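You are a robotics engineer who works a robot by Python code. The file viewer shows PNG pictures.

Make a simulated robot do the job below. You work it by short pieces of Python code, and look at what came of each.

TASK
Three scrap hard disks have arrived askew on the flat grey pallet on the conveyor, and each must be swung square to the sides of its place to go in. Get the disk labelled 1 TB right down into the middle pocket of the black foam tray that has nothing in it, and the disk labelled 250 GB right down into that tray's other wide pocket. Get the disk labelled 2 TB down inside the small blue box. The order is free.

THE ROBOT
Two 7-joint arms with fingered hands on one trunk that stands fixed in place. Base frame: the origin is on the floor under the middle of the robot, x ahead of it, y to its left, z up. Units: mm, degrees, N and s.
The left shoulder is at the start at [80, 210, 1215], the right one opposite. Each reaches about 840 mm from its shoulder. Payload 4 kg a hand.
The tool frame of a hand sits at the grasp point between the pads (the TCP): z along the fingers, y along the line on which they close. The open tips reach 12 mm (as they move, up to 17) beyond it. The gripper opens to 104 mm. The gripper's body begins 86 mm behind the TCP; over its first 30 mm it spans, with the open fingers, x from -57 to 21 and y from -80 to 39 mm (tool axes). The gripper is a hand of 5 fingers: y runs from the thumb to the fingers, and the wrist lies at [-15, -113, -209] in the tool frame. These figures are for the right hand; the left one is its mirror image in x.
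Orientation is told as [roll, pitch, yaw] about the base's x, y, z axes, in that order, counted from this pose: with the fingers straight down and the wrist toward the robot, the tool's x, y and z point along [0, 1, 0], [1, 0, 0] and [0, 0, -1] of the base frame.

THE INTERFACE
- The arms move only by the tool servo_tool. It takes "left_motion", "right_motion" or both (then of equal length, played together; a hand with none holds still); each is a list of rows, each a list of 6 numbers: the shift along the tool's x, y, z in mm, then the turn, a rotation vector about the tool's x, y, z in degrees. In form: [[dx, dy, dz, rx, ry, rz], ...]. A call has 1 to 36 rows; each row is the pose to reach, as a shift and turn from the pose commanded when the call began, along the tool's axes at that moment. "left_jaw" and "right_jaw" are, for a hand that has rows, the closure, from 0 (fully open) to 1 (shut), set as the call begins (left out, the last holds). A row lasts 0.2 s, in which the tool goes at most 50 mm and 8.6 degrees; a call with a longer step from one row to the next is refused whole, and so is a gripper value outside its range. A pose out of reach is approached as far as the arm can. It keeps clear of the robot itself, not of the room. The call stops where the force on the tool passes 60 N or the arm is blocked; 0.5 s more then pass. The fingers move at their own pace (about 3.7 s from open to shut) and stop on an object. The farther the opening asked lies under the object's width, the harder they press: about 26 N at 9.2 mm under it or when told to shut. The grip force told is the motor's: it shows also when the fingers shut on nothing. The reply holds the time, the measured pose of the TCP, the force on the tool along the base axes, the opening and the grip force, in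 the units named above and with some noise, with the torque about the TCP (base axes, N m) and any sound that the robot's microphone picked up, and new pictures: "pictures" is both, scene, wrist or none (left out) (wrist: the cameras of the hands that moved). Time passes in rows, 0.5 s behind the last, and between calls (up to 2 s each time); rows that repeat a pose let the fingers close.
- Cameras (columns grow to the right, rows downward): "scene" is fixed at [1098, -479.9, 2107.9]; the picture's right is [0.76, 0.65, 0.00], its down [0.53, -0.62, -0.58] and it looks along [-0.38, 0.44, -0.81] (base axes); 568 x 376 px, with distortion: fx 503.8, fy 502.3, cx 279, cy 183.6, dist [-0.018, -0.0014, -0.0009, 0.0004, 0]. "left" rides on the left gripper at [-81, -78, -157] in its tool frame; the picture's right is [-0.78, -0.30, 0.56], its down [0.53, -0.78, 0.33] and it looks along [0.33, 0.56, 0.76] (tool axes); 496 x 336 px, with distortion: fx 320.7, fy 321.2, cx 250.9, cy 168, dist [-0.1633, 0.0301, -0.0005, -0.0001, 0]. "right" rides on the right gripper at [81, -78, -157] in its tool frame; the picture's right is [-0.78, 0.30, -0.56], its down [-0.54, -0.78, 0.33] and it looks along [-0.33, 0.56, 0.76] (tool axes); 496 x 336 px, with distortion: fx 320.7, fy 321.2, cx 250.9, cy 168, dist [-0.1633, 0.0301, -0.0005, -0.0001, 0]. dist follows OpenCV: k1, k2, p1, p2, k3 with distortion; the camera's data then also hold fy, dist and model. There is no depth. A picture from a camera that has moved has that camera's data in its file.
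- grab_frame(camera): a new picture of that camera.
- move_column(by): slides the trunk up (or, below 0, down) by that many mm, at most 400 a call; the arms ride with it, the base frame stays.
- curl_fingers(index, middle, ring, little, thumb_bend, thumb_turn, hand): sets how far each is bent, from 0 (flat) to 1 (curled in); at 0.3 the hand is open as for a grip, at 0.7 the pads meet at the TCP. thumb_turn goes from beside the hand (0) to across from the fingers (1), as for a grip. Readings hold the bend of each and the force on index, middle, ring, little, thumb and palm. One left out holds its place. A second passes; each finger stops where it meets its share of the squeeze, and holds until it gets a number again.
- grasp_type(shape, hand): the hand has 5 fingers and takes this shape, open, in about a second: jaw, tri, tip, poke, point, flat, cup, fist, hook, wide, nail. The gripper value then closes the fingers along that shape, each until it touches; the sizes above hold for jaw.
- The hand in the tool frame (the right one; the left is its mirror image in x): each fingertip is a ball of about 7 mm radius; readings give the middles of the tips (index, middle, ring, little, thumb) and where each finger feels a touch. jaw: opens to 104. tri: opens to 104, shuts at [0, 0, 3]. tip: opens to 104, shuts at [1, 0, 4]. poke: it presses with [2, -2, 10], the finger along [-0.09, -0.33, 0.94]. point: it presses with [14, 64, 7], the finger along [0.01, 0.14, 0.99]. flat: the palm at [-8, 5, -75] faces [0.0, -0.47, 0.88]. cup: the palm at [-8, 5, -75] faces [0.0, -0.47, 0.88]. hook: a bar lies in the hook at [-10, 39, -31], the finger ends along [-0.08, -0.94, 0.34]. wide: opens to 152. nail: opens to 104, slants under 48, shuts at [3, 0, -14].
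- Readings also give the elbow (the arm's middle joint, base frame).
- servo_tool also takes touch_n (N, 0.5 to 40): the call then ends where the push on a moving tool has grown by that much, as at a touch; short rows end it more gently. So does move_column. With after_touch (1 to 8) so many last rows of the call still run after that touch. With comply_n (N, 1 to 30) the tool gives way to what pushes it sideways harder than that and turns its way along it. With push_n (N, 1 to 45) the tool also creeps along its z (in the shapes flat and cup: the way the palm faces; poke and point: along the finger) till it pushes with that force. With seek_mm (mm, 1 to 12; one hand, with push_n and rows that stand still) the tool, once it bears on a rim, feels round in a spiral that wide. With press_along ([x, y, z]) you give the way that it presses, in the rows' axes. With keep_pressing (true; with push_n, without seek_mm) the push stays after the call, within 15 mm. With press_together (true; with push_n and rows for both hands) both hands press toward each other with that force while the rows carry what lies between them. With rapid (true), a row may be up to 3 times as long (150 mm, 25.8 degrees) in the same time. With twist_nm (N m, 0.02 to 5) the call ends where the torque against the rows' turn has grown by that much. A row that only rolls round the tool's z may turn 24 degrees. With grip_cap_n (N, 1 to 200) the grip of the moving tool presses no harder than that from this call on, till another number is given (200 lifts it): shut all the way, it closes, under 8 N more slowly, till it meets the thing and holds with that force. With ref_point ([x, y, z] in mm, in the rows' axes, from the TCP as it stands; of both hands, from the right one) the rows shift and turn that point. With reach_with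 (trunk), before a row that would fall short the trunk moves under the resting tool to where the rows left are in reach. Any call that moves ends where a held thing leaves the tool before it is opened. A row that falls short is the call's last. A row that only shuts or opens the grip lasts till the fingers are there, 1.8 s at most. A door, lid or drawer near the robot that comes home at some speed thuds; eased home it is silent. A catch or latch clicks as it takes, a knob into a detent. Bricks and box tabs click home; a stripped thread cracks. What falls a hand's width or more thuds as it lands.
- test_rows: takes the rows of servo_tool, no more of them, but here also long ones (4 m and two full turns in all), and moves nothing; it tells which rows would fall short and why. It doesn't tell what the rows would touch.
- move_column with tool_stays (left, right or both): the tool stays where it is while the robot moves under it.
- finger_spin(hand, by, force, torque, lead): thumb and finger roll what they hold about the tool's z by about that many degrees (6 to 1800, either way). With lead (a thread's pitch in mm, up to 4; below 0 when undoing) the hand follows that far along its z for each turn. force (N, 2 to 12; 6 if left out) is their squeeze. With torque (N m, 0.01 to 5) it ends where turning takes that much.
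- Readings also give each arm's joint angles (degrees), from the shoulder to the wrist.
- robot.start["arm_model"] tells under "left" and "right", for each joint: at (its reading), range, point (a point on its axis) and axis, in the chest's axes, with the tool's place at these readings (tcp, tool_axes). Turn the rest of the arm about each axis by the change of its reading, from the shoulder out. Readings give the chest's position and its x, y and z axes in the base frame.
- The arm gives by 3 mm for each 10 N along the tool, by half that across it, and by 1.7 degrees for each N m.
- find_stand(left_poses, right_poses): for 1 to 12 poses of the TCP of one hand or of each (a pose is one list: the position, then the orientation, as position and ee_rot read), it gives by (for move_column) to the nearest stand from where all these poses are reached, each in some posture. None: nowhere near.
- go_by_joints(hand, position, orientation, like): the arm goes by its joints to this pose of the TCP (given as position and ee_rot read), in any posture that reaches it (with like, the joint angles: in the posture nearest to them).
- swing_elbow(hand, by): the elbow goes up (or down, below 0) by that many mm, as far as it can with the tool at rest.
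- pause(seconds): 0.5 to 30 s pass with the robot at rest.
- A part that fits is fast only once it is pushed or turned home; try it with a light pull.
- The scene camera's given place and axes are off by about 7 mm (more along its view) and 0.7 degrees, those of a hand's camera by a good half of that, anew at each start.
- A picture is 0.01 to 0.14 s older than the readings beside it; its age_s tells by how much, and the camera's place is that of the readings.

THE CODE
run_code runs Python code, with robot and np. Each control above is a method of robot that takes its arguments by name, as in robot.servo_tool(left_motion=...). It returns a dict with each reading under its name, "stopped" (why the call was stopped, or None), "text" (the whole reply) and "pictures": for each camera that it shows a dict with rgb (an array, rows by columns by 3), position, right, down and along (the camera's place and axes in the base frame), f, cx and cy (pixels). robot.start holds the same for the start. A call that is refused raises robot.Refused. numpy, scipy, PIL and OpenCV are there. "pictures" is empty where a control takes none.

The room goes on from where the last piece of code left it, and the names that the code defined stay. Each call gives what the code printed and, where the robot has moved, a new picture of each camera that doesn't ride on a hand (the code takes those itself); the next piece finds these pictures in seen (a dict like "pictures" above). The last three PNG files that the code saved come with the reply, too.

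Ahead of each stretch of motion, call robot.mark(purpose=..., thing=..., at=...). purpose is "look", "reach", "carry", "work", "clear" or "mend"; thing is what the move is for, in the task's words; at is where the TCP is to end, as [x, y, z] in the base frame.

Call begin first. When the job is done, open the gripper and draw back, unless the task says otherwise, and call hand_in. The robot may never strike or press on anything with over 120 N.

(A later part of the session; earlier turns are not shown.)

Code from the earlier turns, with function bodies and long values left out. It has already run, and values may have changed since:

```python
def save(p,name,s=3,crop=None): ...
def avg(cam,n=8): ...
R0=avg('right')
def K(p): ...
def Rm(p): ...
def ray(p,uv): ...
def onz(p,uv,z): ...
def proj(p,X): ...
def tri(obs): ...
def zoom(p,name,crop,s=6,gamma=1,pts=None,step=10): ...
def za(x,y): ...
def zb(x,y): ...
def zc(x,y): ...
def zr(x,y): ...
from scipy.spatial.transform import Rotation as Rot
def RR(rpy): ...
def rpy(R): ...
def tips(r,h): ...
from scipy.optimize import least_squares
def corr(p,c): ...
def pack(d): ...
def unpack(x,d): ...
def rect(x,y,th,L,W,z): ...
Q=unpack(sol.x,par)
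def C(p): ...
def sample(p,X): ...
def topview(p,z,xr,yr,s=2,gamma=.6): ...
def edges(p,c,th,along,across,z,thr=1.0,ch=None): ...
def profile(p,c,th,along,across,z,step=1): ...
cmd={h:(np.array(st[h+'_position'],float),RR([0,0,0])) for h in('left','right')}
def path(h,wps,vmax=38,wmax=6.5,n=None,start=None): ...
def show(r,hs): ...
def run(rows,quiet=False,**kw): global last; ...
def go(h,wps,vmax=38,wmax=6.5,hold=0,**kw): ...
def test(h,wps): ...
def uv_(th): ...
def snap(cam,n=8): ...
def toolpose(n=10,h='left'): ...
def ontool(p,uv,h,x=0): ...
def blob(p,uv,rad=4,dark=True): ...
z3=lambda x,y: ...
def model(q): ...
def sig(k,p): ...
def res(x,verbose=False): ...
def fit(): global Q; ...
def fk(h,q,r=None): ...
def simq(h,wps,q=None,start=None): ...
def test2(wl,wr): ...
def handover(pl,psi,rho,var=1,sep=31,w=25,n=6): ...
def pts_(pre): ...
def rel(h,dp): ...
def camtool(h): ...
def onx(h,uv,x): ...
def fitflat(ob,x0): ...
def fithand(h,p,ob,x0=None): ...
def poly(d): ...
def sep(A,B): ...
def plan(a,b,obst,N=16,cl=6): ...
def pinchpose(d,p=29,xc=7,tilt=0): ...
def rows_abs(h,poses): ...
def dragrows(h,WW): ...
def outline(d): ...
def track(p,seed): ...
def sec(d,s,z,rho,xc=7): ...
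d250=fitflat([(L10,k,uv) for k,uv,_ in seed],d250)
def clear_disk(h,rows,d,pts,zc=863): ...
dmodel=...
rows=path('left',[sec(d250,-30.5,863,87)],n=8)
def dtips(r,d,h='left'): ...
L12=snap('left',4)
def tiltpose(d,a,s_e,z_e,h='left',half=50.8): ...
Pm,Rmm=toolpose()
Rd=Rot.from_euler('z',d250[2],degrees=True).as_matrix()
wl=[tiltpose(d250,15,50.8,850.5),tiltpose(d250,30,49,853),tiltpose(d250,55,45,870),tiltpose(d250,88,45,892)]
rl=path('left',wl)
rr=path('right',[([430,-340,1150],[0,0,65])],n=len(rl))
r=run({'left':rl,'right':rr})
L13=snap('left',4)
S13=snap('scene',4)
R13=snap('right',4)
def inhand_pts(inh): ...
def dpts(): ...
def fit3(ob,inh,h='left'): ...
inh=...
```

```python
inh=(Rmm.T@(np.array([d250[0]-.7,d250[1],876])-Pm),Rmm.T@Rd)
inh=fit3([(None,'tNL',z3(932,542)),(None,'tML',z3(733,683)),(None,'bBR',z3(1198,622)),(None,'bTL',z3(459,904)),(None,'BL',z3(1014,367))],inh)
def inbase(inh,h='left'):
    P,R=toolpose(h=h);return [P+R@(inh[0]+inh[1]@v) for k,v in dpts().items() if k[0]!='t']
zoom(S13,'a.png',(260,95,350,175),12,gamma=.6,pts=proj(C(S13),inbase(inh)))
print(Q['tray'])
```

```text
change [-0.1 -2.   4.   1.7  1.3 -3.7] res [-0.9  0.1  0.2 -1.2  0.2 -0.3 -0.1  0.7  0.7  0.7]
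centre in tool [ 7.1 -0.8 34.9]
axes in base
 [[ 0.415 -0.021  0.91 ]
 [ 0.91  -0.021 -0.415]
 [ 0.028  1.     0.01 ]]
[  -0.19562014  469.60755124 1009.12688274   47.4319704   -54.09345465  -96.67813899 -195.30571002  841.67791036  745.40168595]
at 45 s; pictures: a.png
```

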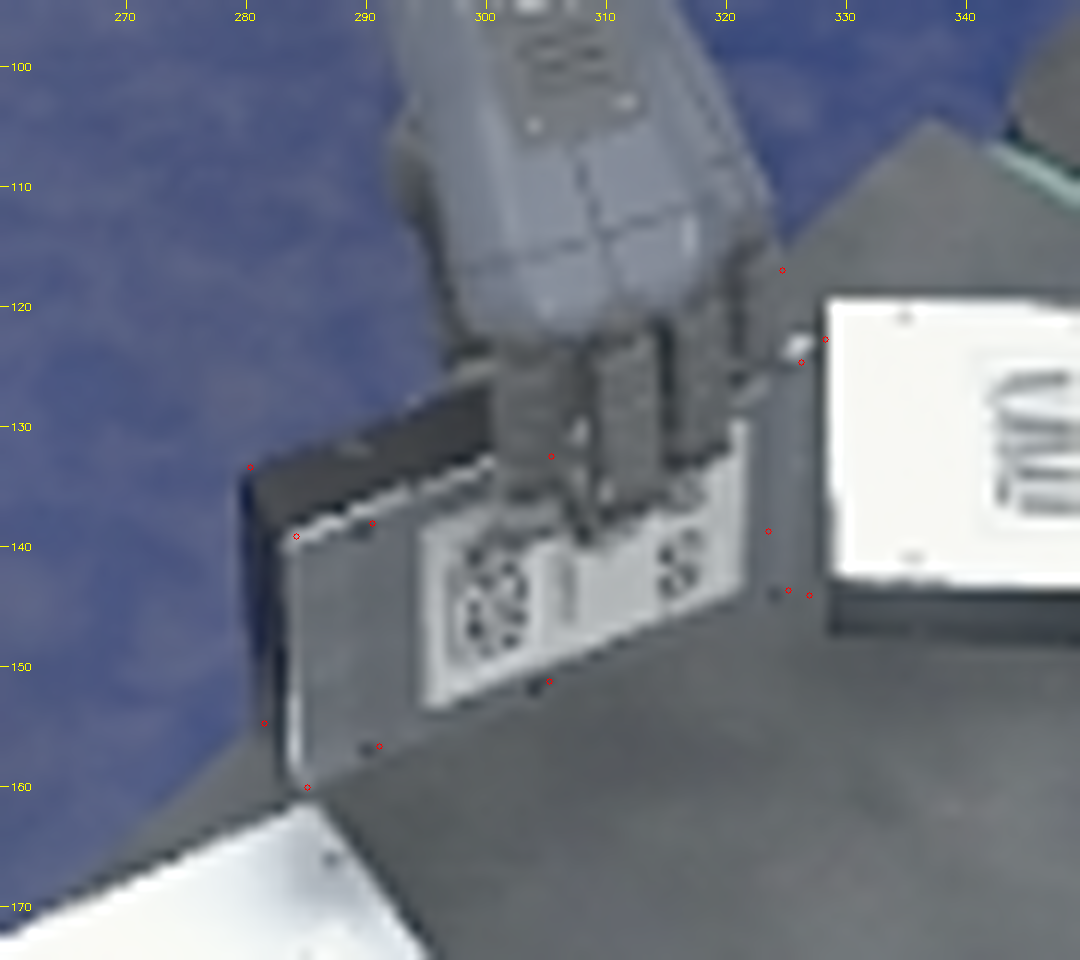

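```python
def tool_for(inh,centre,Rdisk):
    R=Rdisk@inh[1].T;return np.array(centre,float)-R@(inh[0]+inh[1]@[0,0,-13]),R
Redge=np.array([[1,0,0],[0,0,1],[0,-1,0.]]).T
pf,Rf=tool_for(inh,[600,1,796.3],Redge);print(pf,rpy(Rf))
robot.mark(purpose='carry',thing='disk labelled 250 GB',at=pf.tolist())
wps=[([550,160,985],[0,0,-65]),(pf+[0,12,135],Rf),(pf+[0,0,85],Rf),(pf+[0,0,14],Rf)]
rows=path('left',wps)
def lowpts(h,rows,inh):
    p0,R0_=cmd[h];D=np.array([v for k,v in dpts().items() if k[0] not in 'st'])
    for row in rows:
        R=R0_@Rot.from_rotvec(row[3:],degrees=True).as_matrix();X=p0+R0_@row[:3]+(inh[0]+D@inh[1].T)@R.T
        print(X.min(0).round(),X.max(0).round())
lowpts('left',rows,inh)
t=robot.test_rows(left_motion=rows.tolist())['text'];print(t)
if t.startswith('every'):
    r=run({'left':rows})
    L14=snap('left',4);R14=snap('right',4)
    zoom(L14,'a.png',(0,0,496,336),3,gamma=.6,step=20,pts=inhand_pts(inh))
    zoom(R14,'b.png',(130,0,330,130),6,gamma=.6,step=20,pts=proj(C(R14),inbase(inh)))
```

```text
[593.65543841  -0.07480097 831.36228056] [ -1.43074286   1.18082173 -94.01212997]
[456. 236. 888.] [545. 378. 993.]
[459. 221. 891.] [558. 359. 996.]
[463. 200. 894.] [574. 331. 999.]
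[468. 179. 896.] [ 590.  301. 1001.]
[473. 157. 897.] [ 604.  270. 1002.]
[480. 135. 898.] [ 617.  237. 1002.]
[486. 112. 898.] [ 630.  202. 1002.]
[494.  90. 897.] [ 641.  167. 1001.]
[503.  68. 896.] [651. 131. 999.]
[512.  45. 893.] [661.  93. 996.]
[522.  20. 889.] [669.  52. 990.]
[527.  -5. 871.] [673.  19. 972.]
[527. -12. 836.] [673.  13. 937.]
[527. -12. 800.] [673.  13. 901.]
[527. -12. 772.] [673.  13. 873.]
[527. -12. 760.] [673.  13. 861.]
every row is in reach
left fingertips at the last pose, as now bent (base frame): [[585.0, -17.0, 841.0], [603.0, -17.0, 840.0], [619.0, -17.0, 844.0], [635.0, -18.0, 855.0], [593.0, 17.0, 843.0]]
t 49.4 stopped: None ["left joints allow a turn about the tool's z of: [10.0, -170.0]"]
  left position [593.9, -0.6, 844.2]
  left ee_rot [-1.5, 1.1, -93.8]
  left wrist_force [-0.4, 0.9, -4.2]
  left wrist_torque [0.0, 0.03, -0.02]
  left opening 17.6
  left grip_force 26.6
  left bend [0.62, 0.63, 0.64, 0.67, 0.61, 1.0]
  left finger forces [13.3, 6.9, 2.5, 1.7, 24.6, 0.1]
  left fingertips [[-3.5, 18.1, 3.4], [11.0, 15.7, 4.4], [27.9, 14.8, -0.1], [42.6, 13.5, -13.6], [0.1, -18.2, 1.9]]
  left joint angles [1.0, 63.8, -49.5, 29.8, 78.8, -76.4, -78.2]
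  left elbow [342.3, 224.9, 1070.3]
  left_touch [[-4.1, 12.9, 3.7], [11.6, 11.6, 2.9], [25.7, 9.8, 0.0], [42.5, 7.9, -13.7], [0.1, -12.7, 2.2]]
at 49 s; pictures: scene, a.png, b.png
```

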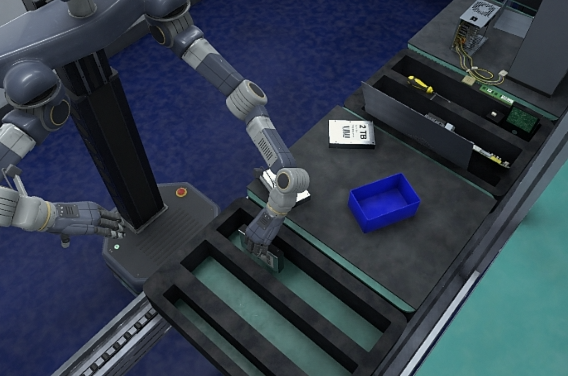

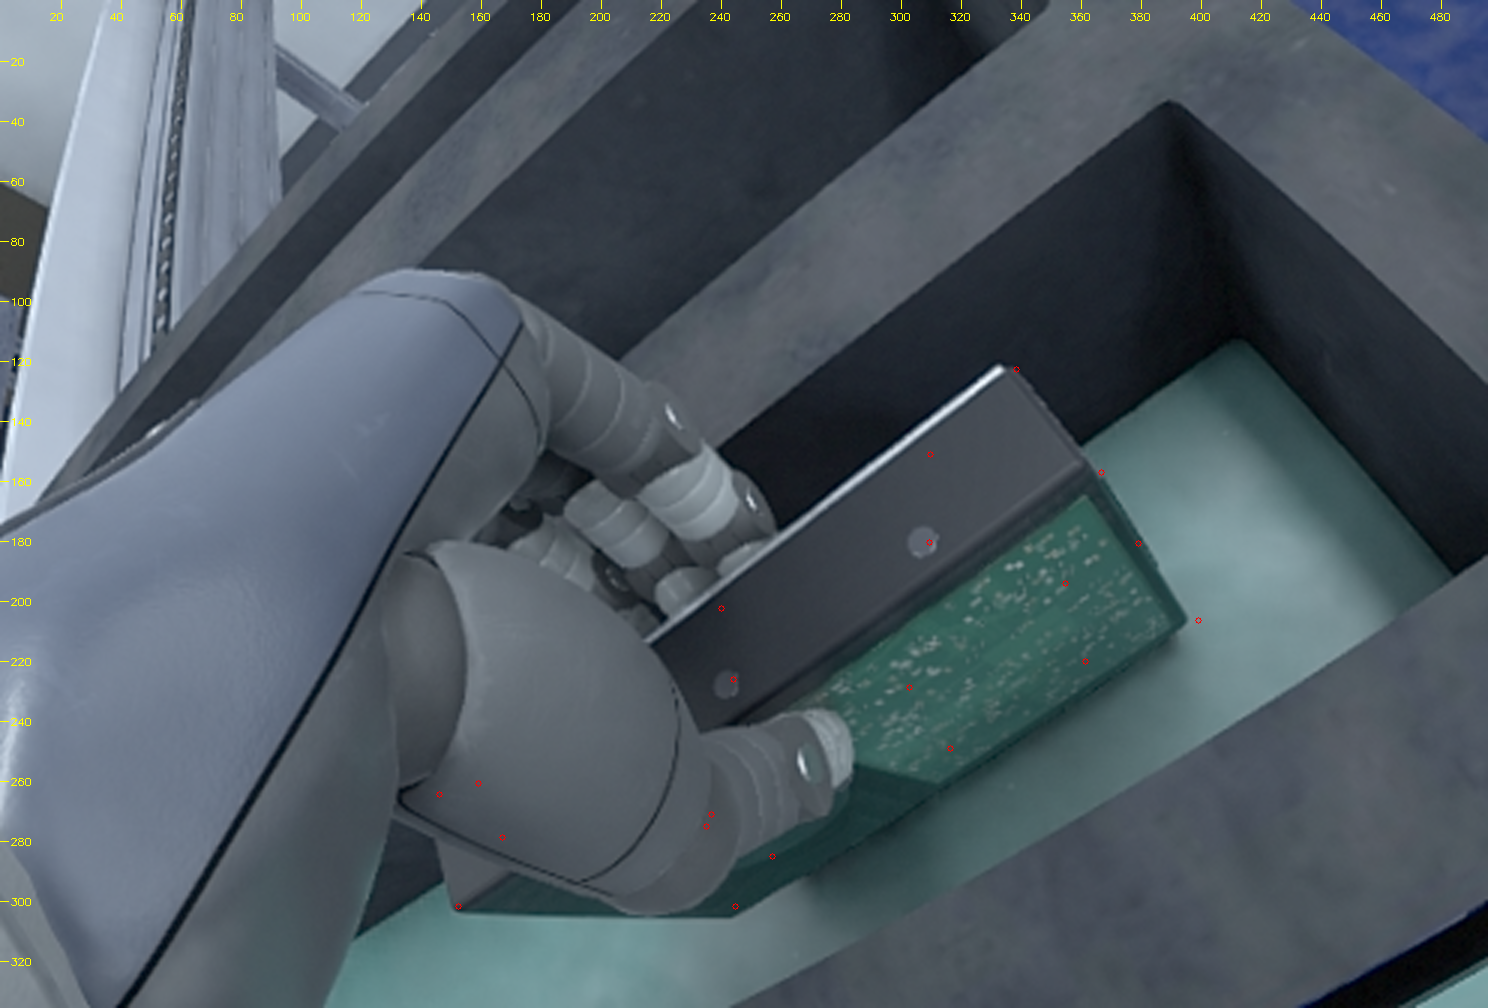

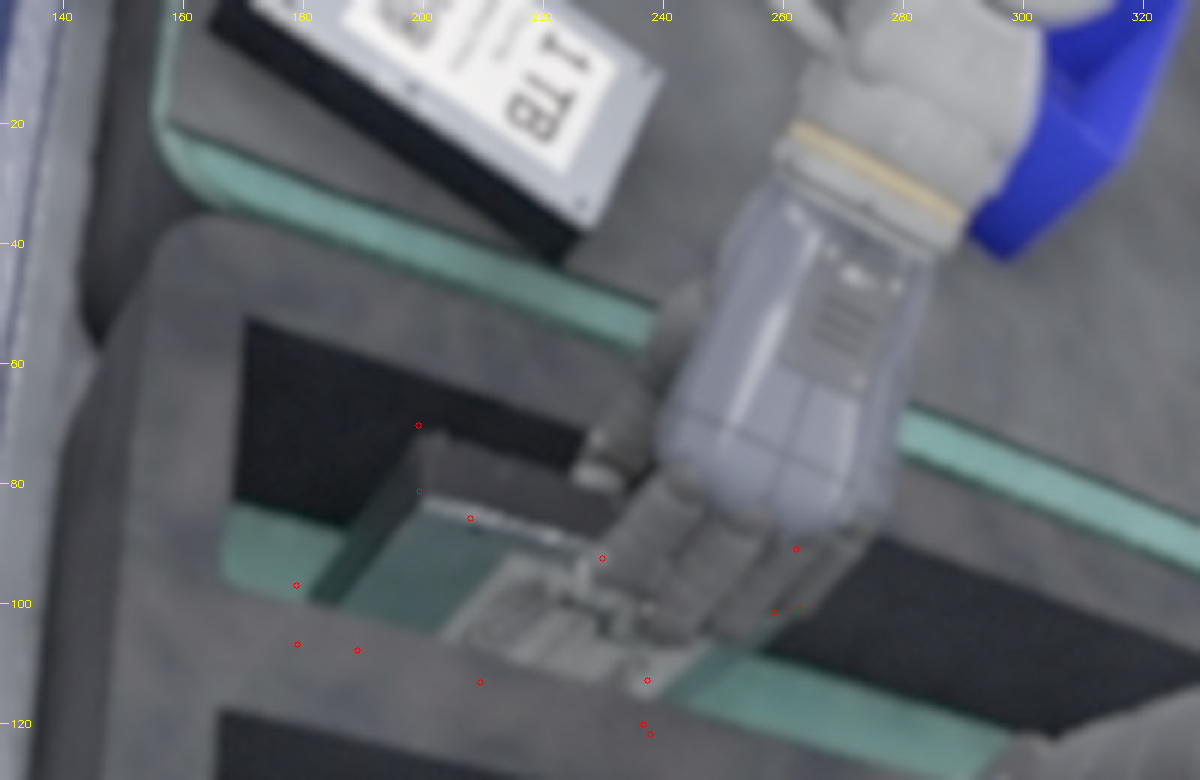

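```python
inh=fit3([(None,'tNL',z3(922,542)),(None,'tML',z3(726,685)),(None,'bBR',z3(1187,623)),(None,'bTL',z3(453,911)),(None,'BL',z3(1001,364)),(None,'bTR',z3(733,919))],inh)
r=go('left',[rel('left',[0,0,-20])],vmax=3.5,touch_n=4.5)
```

```text
change [ 2.1 -0.3 -0.1  0.6  0.4 -1.4] res [-1.  -0.6  0.2 -1.4  0.8 -0.2  0.1  1.2  0.5  1.4 -0.5 -0.4]
centre in tool [ 8.9 -1.1 34.7]
axes in base
 [[ 1.    -0.007  0.028]
 [ 0.028 -0.009 -1.   ]
 [ 0.007  1.    -0.009]]
t 51.8 stopped: stopped in row 8 (left hand): the force on the tool changed by as much as was asked; the commanded pose now lies on the row's line, as far along as the tool got ["left joints allow a turn about the tool's z of: [10.0, -170.0]", "stopped in row 8 (left hand): the force on the tool changed by as much as was asked; the commanded pose now lies on the row's line, as far along as the tool got"]
  left position [593.9, -0.1, 827.6]
  left ee_rot [-1.5, 1.1, -93.8]
  left wrist_force [-0.3, 0.3, -2.2]
  left wrist_torque [-0.02, -0.01, 0.0]
  left opening 17.6
  left grip_force 25.4
  left bend [0.63, 0.63, 0.64, 0.67, 0.61, 1.0]
  left finger forces [13.7, 6.2, 3.4, 1.5, 25.2, 0.0]
  left fingertips [[-6.5, 17.1, 3.8], [11.0, 15.7, 4.4], [27.9, 14.8, -0.1], [43.3, 14.3, -11.4], [0.1, -18.2, 1.9]]
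  left joint angles [-0.2, 63.2, -48.9, 26.7, 78.8, -74.9, -80.7]
  left elbow [342.9, 224.7, 1067.5]
  left_touch [[-5.4, 13.1, 4.3], [10.5, 12.1, 4.3], [26.6, 9.9, -0.2], [43.0, 9.2, -11.8], [1.1, -13.3, 1.9]]
at 52 s; pictures: scene
```

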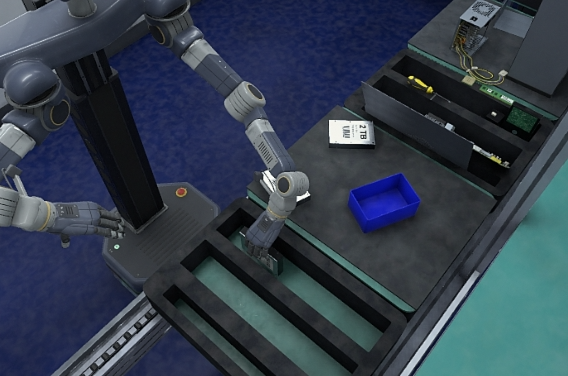

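```python
p0,R0c=cmd['left']
robot.mark(purpose='clear',thing='disk labelled 250 GB',at=(p0+[0,0,45]).tolist())
rows=rows_abs('left',[(p0+[0,0,z],R0c) for z in(-1,-1,-1,-1,-1,6,24,45)])
r=run({'left':rows},left_jaw=.73)
L15=snap('left',4);R15=snap('right',4);S15=snap('scene',4)
zoom(L15,'a.png',(0,0,496,336),2,gamma=.6,step=20)
zoom(R15,'b.png',(130,0,330,130),5,gamma=.6,step=20,pts=proj(C(R15),pts_(['1'])))
```

```text
t 54.0 stopped: None ["left joints allow a turn about the tool's z of: [10.0, -170.0]"]
  left position [593.7, -1.3, 873.0]
  left ee_rot [-1.5, 1.1, -93.8]
  left wrist_force [0.0, -0.7, 0.2]
  left wrist_torque [-0.03, 0.01, 0.02]
  left opening 42.2
  left grip_force 0.0
  left bend [0.54, 0.54, 0.54, 0.55, 0.53, 1.0]
  left finger forces [0.0, 0.0, 0.0, 0.1, 0.1, 0.0]
  left fingertips [[-5.8, 28.2, 4.3], [11.0, 27.3, 3.7], [26.4, 28.1, 0.1], [42.3, 29.9, -11.4], [-0.2, -29.4, 3.4]]
  left joint angles [2.0, 65.0, -48.4, 33.7, 77.5, -79.3, -74.6]
  left elbow [346.1, 234.6, 1079.0]
at 54 s; pictures: scene, a.png, b.png
```

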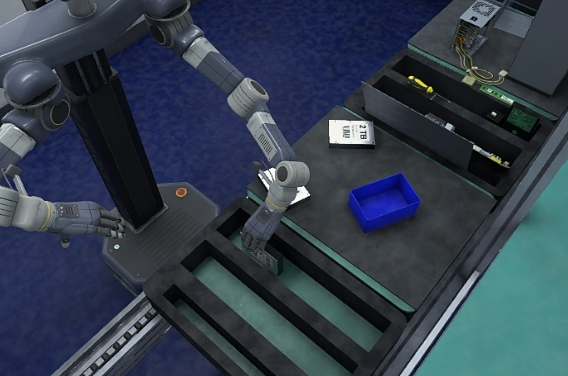

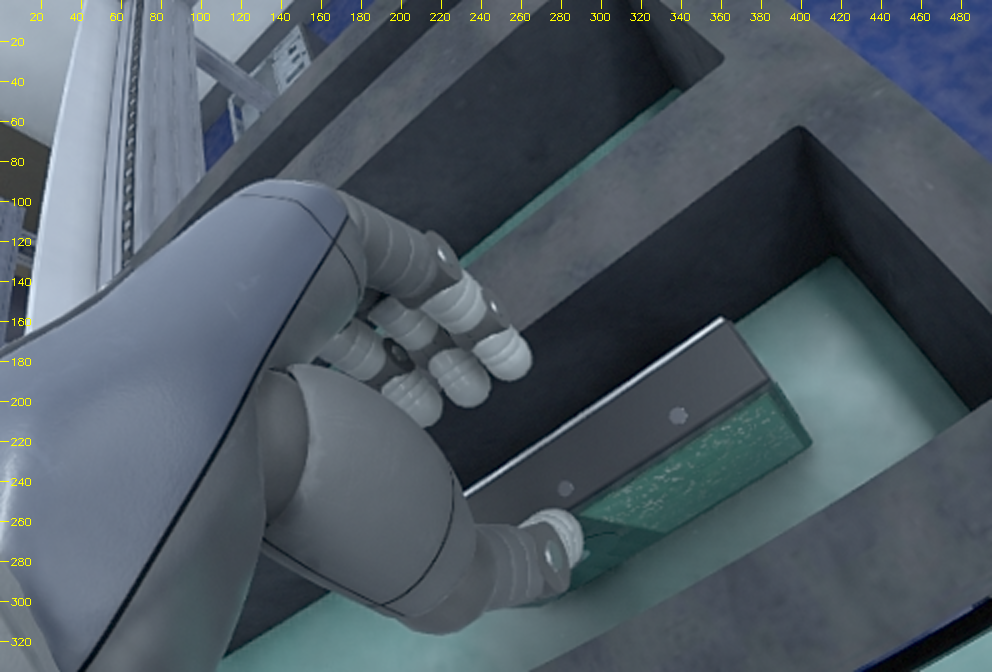

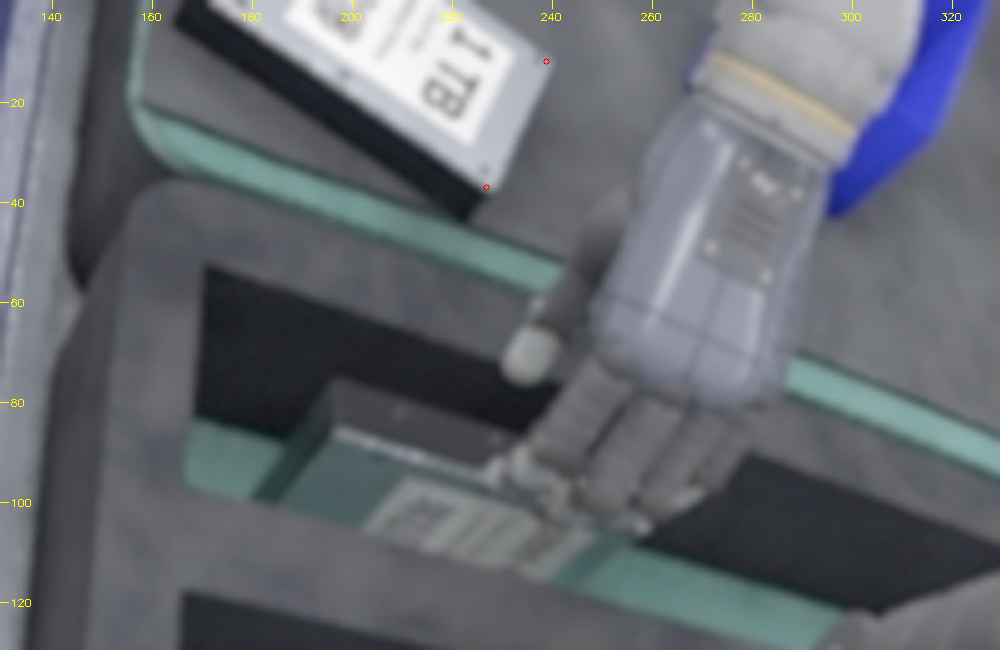

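```python
d1=Q['d1'].copy();u,v=uv_(d1[2]);g=np.array([d1[0],d1[1],0])+2*u;o=[0,0,d1[2]-92]
robot.mark(purpose='reach',thing='disk labelled 1 TB',at=[g[0],g[1],867])
rows=path('left',[([585,20,903],[0,0,-96]),([g[0]+4,g[1]-14,908],o),([g[0],g[1],890],o),([g[0],g[1],866.5],o)],vmax=22)
print(len(rows),clear_disk('left',rows,d1,[[-6,65,-1],[11,65,0],[28,67,-3],[0,-66,-2]]))
r=run({'left':rows},left_jaw=.22,quiet=True);print(r['stopped'],r['left_position'],r['left_opening'],r['left_wrist_force']);dtips(r,d1)
if not r['stopped'] and np.linalg.norm(r['left_wrist_force'])<3:
    r=run({'left':np.zeros((1,6))},left_jaw=.47)
L16=snap('left',4)
def autofit(p,d,keys=('sMR','sNR','sNL','sML'),rads=(4.5,5.5,7.2,6)):
    D=dpts();Rz=Rot.from_euler('z',d[2],degrees=True)
    sd=track(p,[(k,proj(C(p),Rz.apply(D[k])+[d[0],d[1],Q['zt'][0]])[0],rad) for k,rad in zip(keys,rads)])
    return fitflat([(p,k,uv) for k,uv,_ in sd],d),sd
d1,seed=autofit(L16,d1)
zoom(L16,'a.png',(0,0,496,336),2,gamma=.6,step=20,pts=[s[1] for s in seed])
```

```text
13 [33. 31. 26. 23. 24. 25. 25. 26. 26. 26. 12.  6.  6.]
None [530.5, 178.1, 866.4] 119.4 [-0.7, -0.9, 1.2]
u,v,z,x
[[ -6.9 -64.7 867.2 500.6]
 [  9.8 -66.8 865.2 515.6]
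 [ 26.2 -67.8 869.6 530.7]
 [ 41.5 -62.2 887.1 546.9]
 [  3.8  67.  870.3 555.8]]
t 59.1 stopped: None ["left joints allow a turn about the tool's z of: [80.0, -190.0]"]
  left position [531.4, 177.7, 867.9]
  left ee_rot [-0.1, 0.5, -112.3]
  left wrist_force [0.5, -1.4, 3.3]
  left wrist_torque [0.23, -0.01, -0.09]
  left opening 92.5
  left grip_force 26.2
  left bend [0.32, 0.34, 0.35, 0.37, 0.37, 0.97]
  left finger forces [15.0, 8.5, 4.7, 0.1, 28.5, 0.0]
  left fingertips [[-5.4, 57.8, 3.2], [10.5, 53.9, 4.3], [27.5, 54.5, 0.5], [43.1, 50.2, -16.0], [-0.4, -57.1, 1.8]]
  left joint angles [27.9, 58.6, -53.0, 49.8, 79.2, -99.9, -98.2]
  left elbow [292.6, 342.2, 1052.9]
  left_mean force [-0.04, -0.44, 0.8]
  left_touch [[-6.0, 50.7, -6.9], [11.3, 50.6, 3.8], [26.7, 48.9, 0.4], None, [-0.8, -51.1, -6.7]]
flat fit [530.09 179.73 -19.75] rms 0.18
at 59 s; pictures: scene, a.png
```

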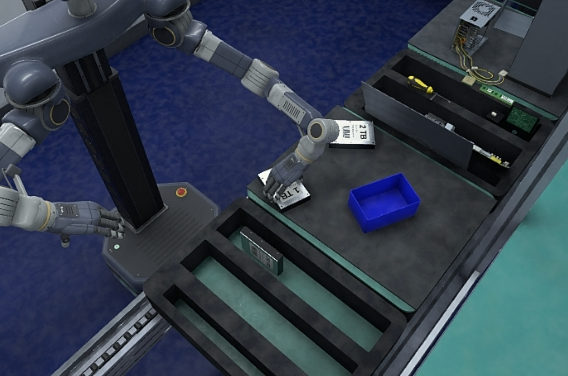

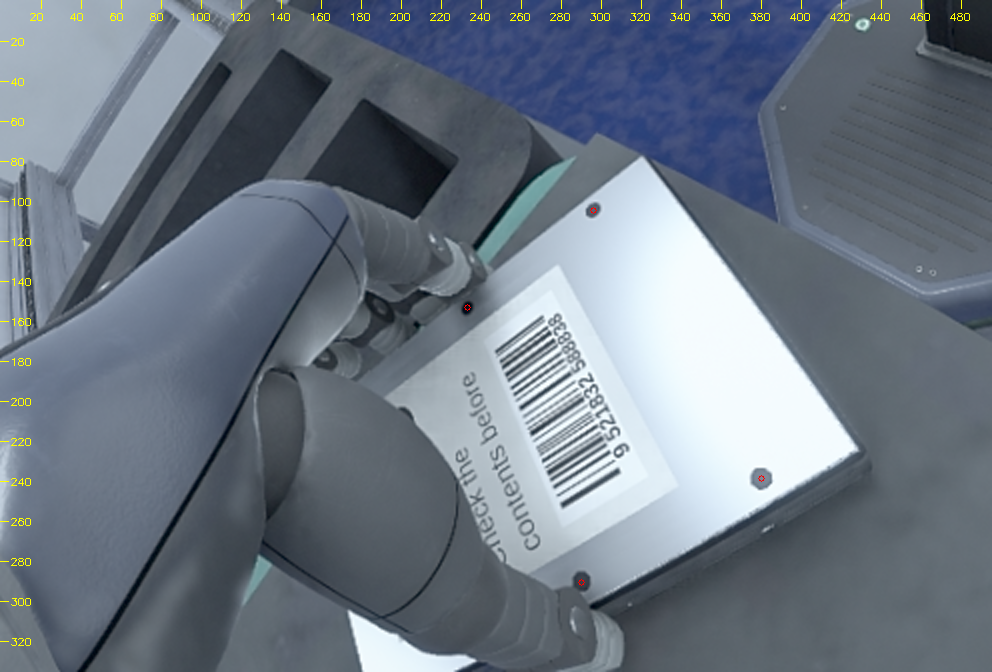

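```python
tg=[449.5,275,62]
simq('left',[sec(tg,0,867,0,0),sec(tg,-11,889,25,2),sec(tg,-38,882,58,5),sec(tg,-45,863,85),sec(tg,-30,863,87)])
n=15;w=np.ones(n);w[[0,-1]]=.3;w[[1,-2]]=.7;t=np.r_[0,np.cumsum(w)/w.sum()]
W3=d1+t[:,None]*(np.array(tg)+[0,0,1.5]-d1)
robot.mark(purpose='work',thing='disk labelled 1 TB',at=[450,275,867])
r=run({'left':dragrows('left',W3)})
L17=snap('left',4);S17=snap('scene',4)
seed=track(L17,seed);d1=fitflat([(L17,k,uv) for k,uv,_ in seed],tg)
print('edge',[(-a,b) for a,b in edges(L17,(0,0),90,(125,165),(-445,-425),850.,4)])
zoom(L17,'a.png',(0,0,496,336),2,gamma=.6,step=20,pts=[s[1] for s in seed])
zoom(S17,'b.png',(240,60,390,220),6,gamma=.7,pts=proj(C(S17),pts_(['2'])+outline(d1)))
```

```text
left [450. 275. 867.] q [ 76.  24. -62. 104.  43. -82. -31.] err 0.0 elbow [ 90. 321. 938.] wrist [ 356.  342. 1076.]
left [439. 278. 889.] q [ 88.   2. -48. 107.  57. -81. -63.] err 0.0 elbow [ 64. 203. 916.] wrist [ 277.  382. 1031.]
left [414. 288. 882.] q [ 81.  -7. -21.  88.  93. -89. -99.] err 0.0 elbow [ 63. 152. 921.] wrist [211. 413. 897.]
left [406. 290. 863.] q [  71.    0.  -17.   56.  121. -101. -122.] err 0.0 elbow [ 68. 193. 916.] wrist [221. 406. 768.]
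left [420. 283. 863.] q [  67.    2.  -17.   53.  125. -100. -126.] err 0.0 elbow [ 70. 201. 916.] wrist [237. 397. 761.]
t 62.5 stopped: None ["left joints allow a turn about the tool's z of: [170.0, -110.0]"]
  left position [451.2, 273.3, 867.8]
  left ee_rot [0.1, -0.1, -29.6]
  left wrist_force [1.3, -4.4, 4.3]
  left wrist_torque [0.04, 0.1, -0.3]
  left opening 92.8
  left grip_force 26.1
  left bend [0.32, 0.34, 0.35, 0.37, 0.38, 0.97]
  left finger forces [13.5, 8.1, 4.3, 0.0, 23.9, 0.0]
  left fingertips [[-6.0, 57.1, 2.3], [10.5, 53.9, 4.3], [27.0, 54.5, 0.0], [43.1, 50.2, -16.0], [-1.2, -57.7, 2.5]]
  left joint angles [67.3, 20.0, -50.2, 104.1, 40.2, -86.5, -35.8]
  left elbow [99.3, 299.8, 928.2]
  left_touch [[-7.1, 50.2, -7.2], [9.1, 49.8, 4.1], [26.9, 48.8, -0.3], None, [-0.9, -51.4, -5.3]]
flat fit [448.71 270.34  62.96] rms 0.57
edge [(436.0, -18.4), (433.0, 45.9), (431.4, -6.2), (429.2, -45.8)]
at 63 s; pictures: scene, a.png, b.png
```

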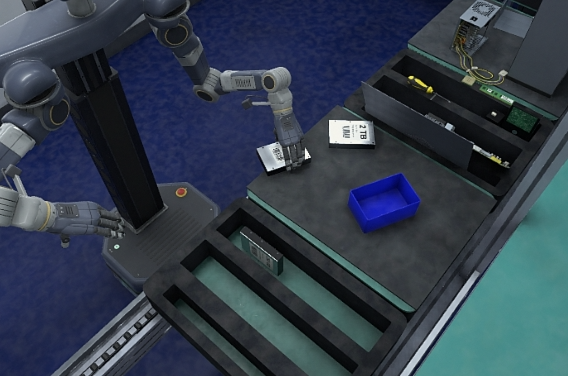

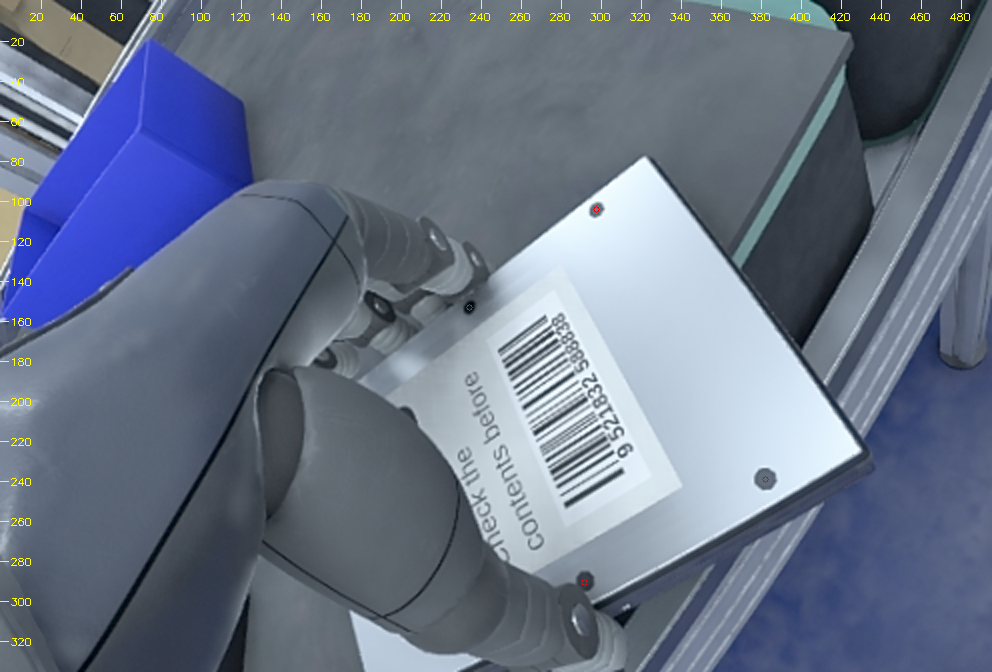

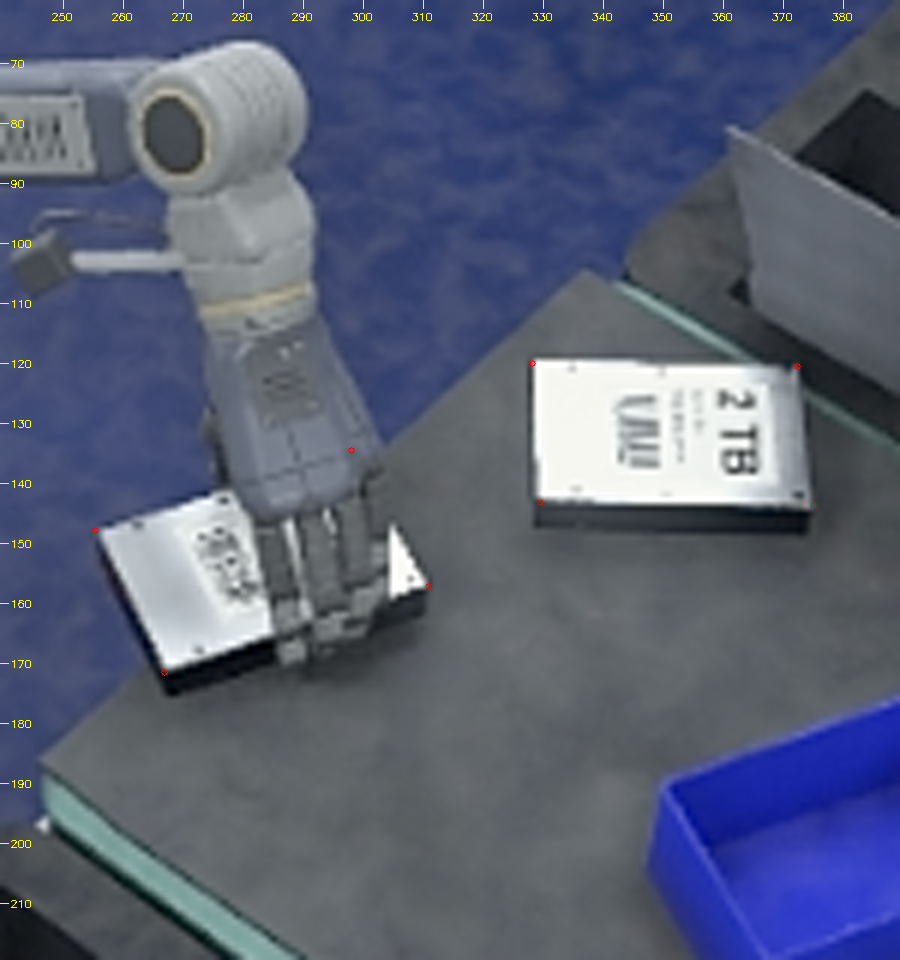

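```python
robot.mark(purpose='reach',thing='disk labelled 1 TB',at=sec(d1,-29.5,863,87)[0].tolist())
wps=[sec(d1,-11,889,25,2),sec(d1,-38,882,58,5)]
rows=np.vstack([np.zeros((4,6)),path('left',wps)])
full=np.vstack([rows,rows_abs('left',[sec(d1,-38,866,80,6),sec(d1,-29.5,863,87,6)])])
t=robot.test_rows(left_motion=full.tolist())['text'];print(t)
cl=clear_disk('left',rows,d1,[[-6,65,-1],[11,65,0],[28,67,-3],[0,-66,-2],[0,-62,-26],[0,-45,-55]]);print(cl)
if t.startswith('every') and cl.min()>1:
    r=run({'left':rows},left_jaw=.23)
    L18=snap('left',4);S18=snap('scene',4)
    zoom(L18,'a.png',(0,0,496,336),2,gamma=.6,step=20,pts=proj(C(L18),dmodel(d1)+[[436,y,850] for y in range(140,420,30)]))
    zoom(S18,'b.png',(200,80,350,220),6,gamma=.7,pts=proj(C(S18),outline(d1)))
```

```text
every row is in reach
left fingertips at the last pose, as now bent (base frame): [[422.0, 270.0, 920.0], [431.0, 285.0, 917.0], [434.0, 301.0, 917.0], [427.0, 322.0, 914.0], [419.0, 278.0, 805.0]]
[ 5.  5.  5.  5.  5.  6. 11. 12. 13. 14. 14. 16. 19. 23. 25.]
t 68.2 stopped: None ["left joints allow a turn about the tool's z of: [120.0, -160.0]"]
  left position [412.7, 284.6, 882.9]
  left ee_rot [0.4, -58.0, -27.6]
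  left wrist_force [0.8, 0.2, 0.5]
  left wrist_torque [0.01, 0.02, 0.0]
  left opening 116.5
  left grip_force 0.0
  left bend [0.27, 0.27, 0.26, 0.28, 0.15, 0.97]
  left finger forces [0.0, 0.1, 0.0, 0.0, 0.1, 0.1]
  left fingertips [[-6.9, 64.7, -0.6], [10.3, 66.6, -0.3], [27.8, 65.9, -3.4], [42.9, 59.0, -19.6], [-0.5, -65.7, -2.1]]
  left joint angles [90.9, -10.2, -27.7, 90.4, 90.2, -90.9, -98.8]
  left elbow [71.1, 139.1, 923.2]
at 68 s; pictures: scene, a.png, b.png
```

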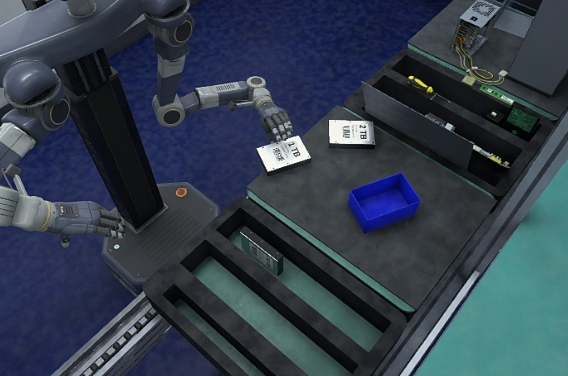

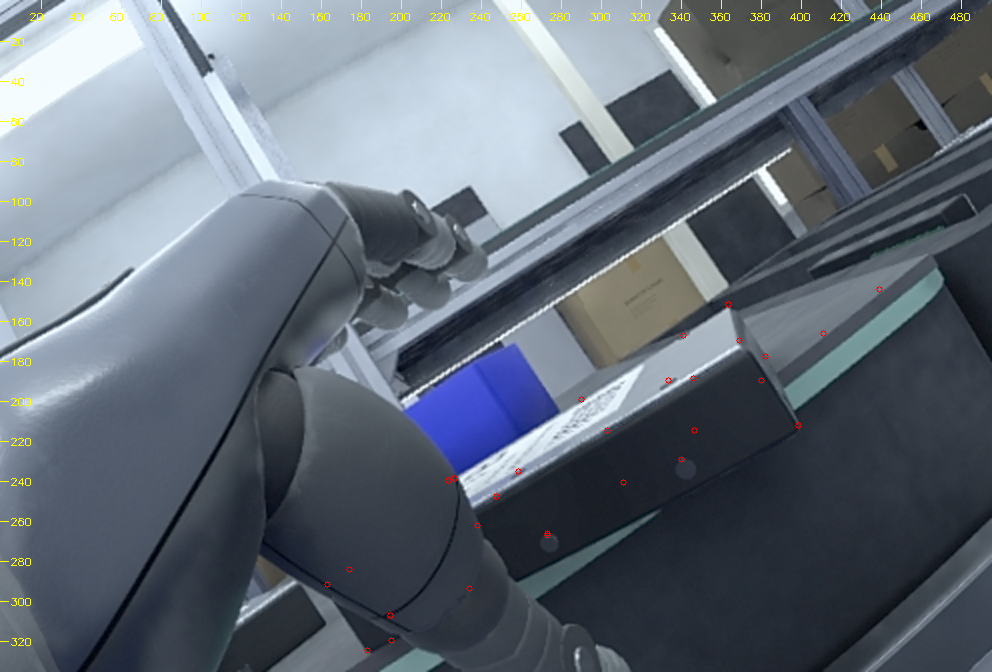

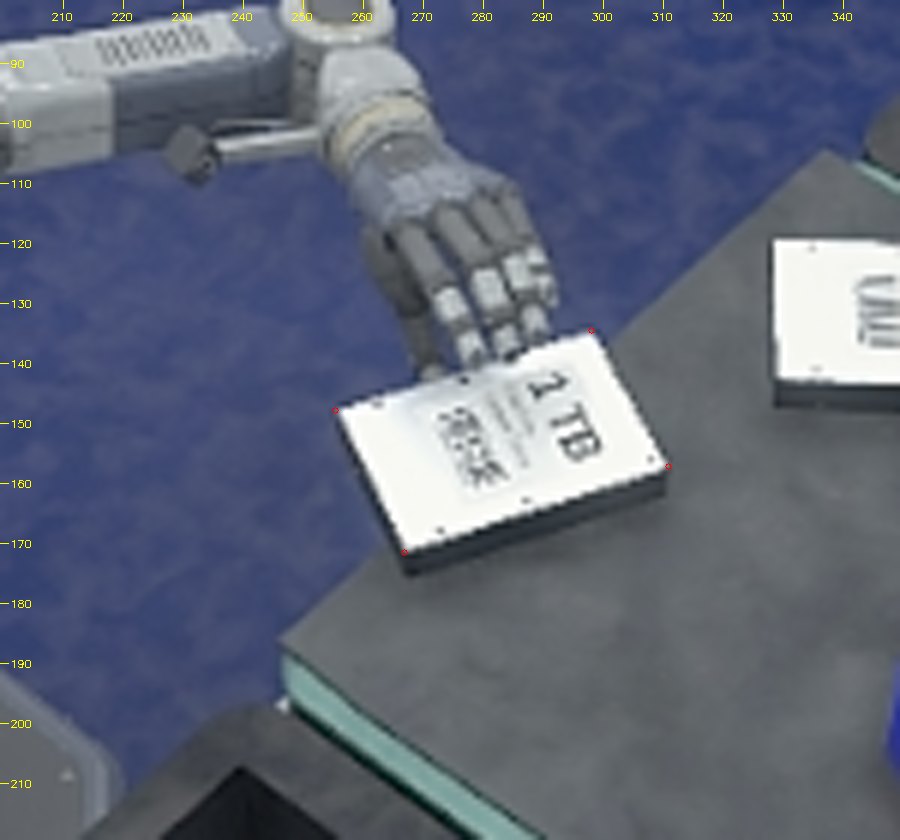

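```python
rows=path('left',[sec(d1,-37,866,79,6),sec(d1,-29.5,863,88,6)],n=8)
r=run({'left':rows},left_jaw=.72,quiet=True)
print(r['stopped'],r['left_opening'],r['left_wrist_force']);dtips(r,d1)
if not r['stopped'] and np.linalg.norm(r['left_wrist_force'])<3:
    r=run({'left':np.zeros((1,6))},left_jaw=1);dtips(r,d1)
L19=snap('left',4);zoom(L19,'a.png',(0,0,496,336),2,gamma=.6,step=20)
pf,Rf=tool_for(inh,[566,-142,794],Redge);print(pf,rpy(Rf))
wl=[tiltpose(d1,15,50.8,850.5),tiltpose(d1,30,50,853),tiltpose(d1,55,50,864),tiltpose(d1,88,60,885)]
wps=wl+[([535,60,968],[0,0,-63]),(pf+[0,12,135],Rf),(pf+[0,0,85],Rf),(pf+[0,0,-3],Rf)]
rows=path('left',wps);print(len(rows),robot.test_rows(left_motion=rows.tolist())['text']);simq('left',wps[3:])
```

```text
None 39.9 [0.1, -0.6, 0.2]
u,v,z,x
[[-11.6  23.  889.7 422.9]
 [  5.6  23.8 890.4 430.1]
 [ 21.6  27.7 890.9 433.9]
 [ 36.2  39.4 893.5 430.1]
 [ -5.9  27.2 834.1 421.8]]
t 71.9 stopped: None ["left joints allow a turn about the tool's z of: [60.0, -110.0]"]
  left position [420.9, 278.2, 863.9]
  left ee_rot [10.4, -87.8, -37.5]
  left wrist_force [0.7, 0.3, 2.7]
  left wrist_torque [0.15, -0.09, -0.01]
  left opening 16.3
  left grip_force 26.0
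  left bend [0.63, 0.62, 0.63, 0.65, 0.62, 1.0]
  left finger forces [13.5, 7.7, 3.7, 2.1, 24.3, 0.0]
  left fingertips [[-6.6, 15.9, 3.9], [9.7, 17.1, 3.4], [27.2, 16.6, 0.3], [41.9, 15.9, -11.4], [0.5, -17.4, 2.0]]
  left joint angles [80.9, 0.5, -32.3, 54.3, 126.5, -99.9, -126.9]
  left elbow [67.2, 198.6, 915.3]
  left_mean force [-0.1, 0.11, 1.79]
  left_touch [[-6.6, 11.5, 3.6], [10.3, 12.4, 4.3], [26.8, 11.8, 0.1], [41.9, 11.1, -12.1], [0.2, -14.0, 2.8]]
u,v,z,x
[[-12.4  23.9 879.6 421.8]
 [  3.9  24.3 880.9 428.9]
 [ 21.4  27.4 880.7 434.1]
 [ 36.2  39.1 880.5 430.3]
 [ -5.   27.  846.4 422.4]]
[ 558.14435891 -142.67977402  828.94366963] [ -1.87648085   0.53080492 -95.41431991]
32 every row is in reach
left fingertips at the last pose, as now bent (base frame): [[550.0, -158.0, 821.0], [566.0, -161.0, 821.0], [583.0, -163.0, 824.0], [598.0, -163.0, 836.0], [559.0, -125.0, 823.0]]
left [508. 233. 966.] q [ 44.  39. -39. 101.  42. -94. -15.] err 0.0 elbow [196. 339. 972.] wrist [ 414.  298. 1175.]
left [535  60 968] q [ 24.  53. -47.  83.  60. -85. -27.] err 0.0 elbow [ 284.  315. 1024.] wrist [ 497.  168. 1177.]
left [ 558. -131.  964.] q [-12.  74. -48.  34.  78. -80. -59.] err 0.0 elbow [ 361.  165. 1120.] wrist [ 590.  -22. 1174.]
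left [ 558. -143.  914.] q [-15.  71. -48.  28.  78. -75. -64.] err 0.0 elbow [ 353.  150. 1107.] wrist [ 590.  -34. 1124.]
left [ 558. -143.  826.] q [-21.  69. -45.  11.  80. -66. -78.] err 0.1 elbow [ 339.  122. 1093.] wrist [ 590.  -34. 1036.]
at 72 s; pictures: scene, a.png
```

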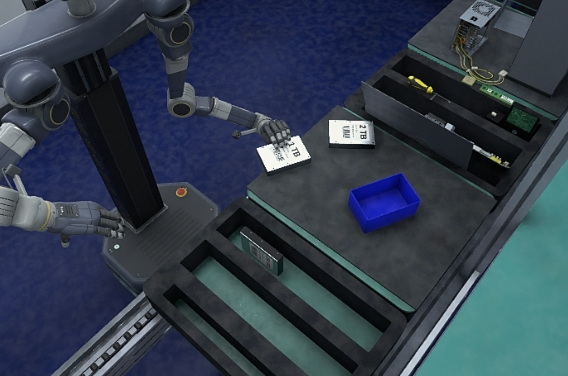

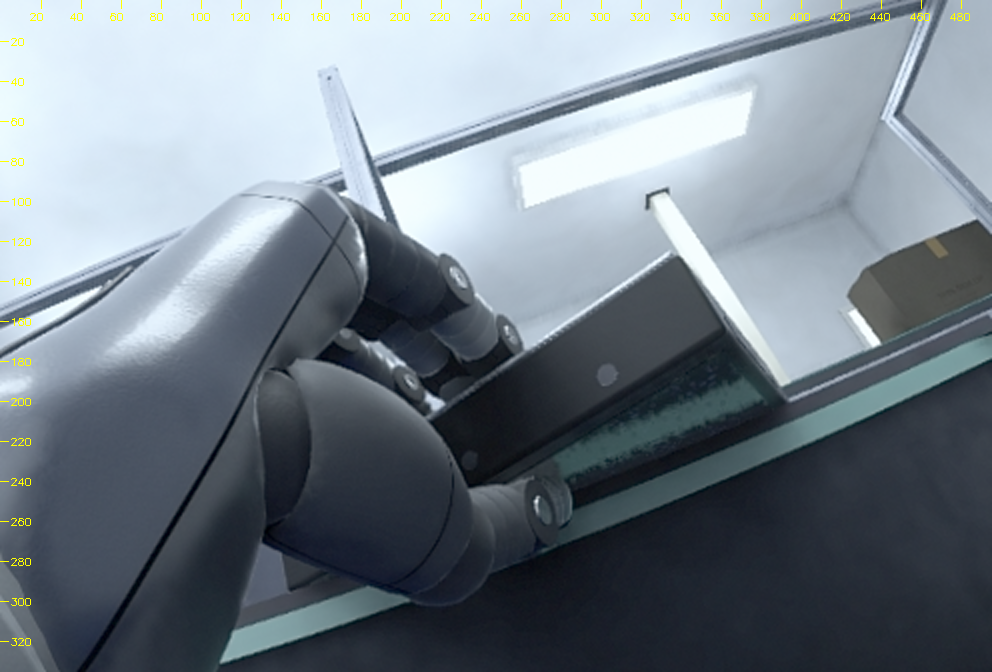

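```python
inh=(inh[0]+[-2,0,-2.5],inh[1])
pf,Rf=tool_for(inh,[562,-142,794],Redge)
robot.mark(purpose='carry',thing='disk labelled 1 TB',at=pf.tolist())
wps=wl+[([535,60,966],[0,0,-63]),(pf+[0,25,130],Rf),(pf+[0,0,112],Rf)]
rows=path('left',wps)
r=run({'left':rows})
L20=snap('left',4);R20=snap('right',4);S20=snap('scene',4)
zoom(L20,'a.png',(0,0,496,336),3,gamma=.6,step=20,pts=inhand_pts(inh))
zoom(R20,'b.png',(130,20,330,190),5,gamma=.6,step=20,pts=proj(C(R20),inbase(inh)))
```

```text
t 78.6 stopped: None ["left joints allow a turn about the tool's z of: [10.0, -150.0]"]
  left position [555.5, -144.1, 937.1]
  left ee_rot [-1.8, 0.8, -95.5]
  left wrist_force [0.1, -0.2, -4.3]
  left wrist_torque [-0.03, 0.02, 0.03]
  left opening 14.7
  left grip_force 26.2
  left bend [0.62, 0.63, 0.64, 0.67, 0.61, 1.0]
  left finger forces [13.6, 6.7, 3.7, 1.3, 25.5, 0.0]
  left fingertips [[-5.7, 15.9, 5.1], [10.5, 15.7, 3.2], [28.0, 15.5, -0.5], [41.5, 14.9, -13.2], [-0.5, -18.2, 2.3]]
  left joint angles [-13.8, 71.0, -44.8, 34.2, 73.8, -78.1, -59.3]
  left elbow [351.7, 157.0, 1102.8]
  left_touch [[-7.4, 12.0, 5.0], [10.3, 11.0, 5.2], [26.7, 10.1, -0.1], [41.5, 9.7, -12.8], [-0.8, -14.2, 3.0]]
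at 79 s; pictures: scene, a.png, b.png
```

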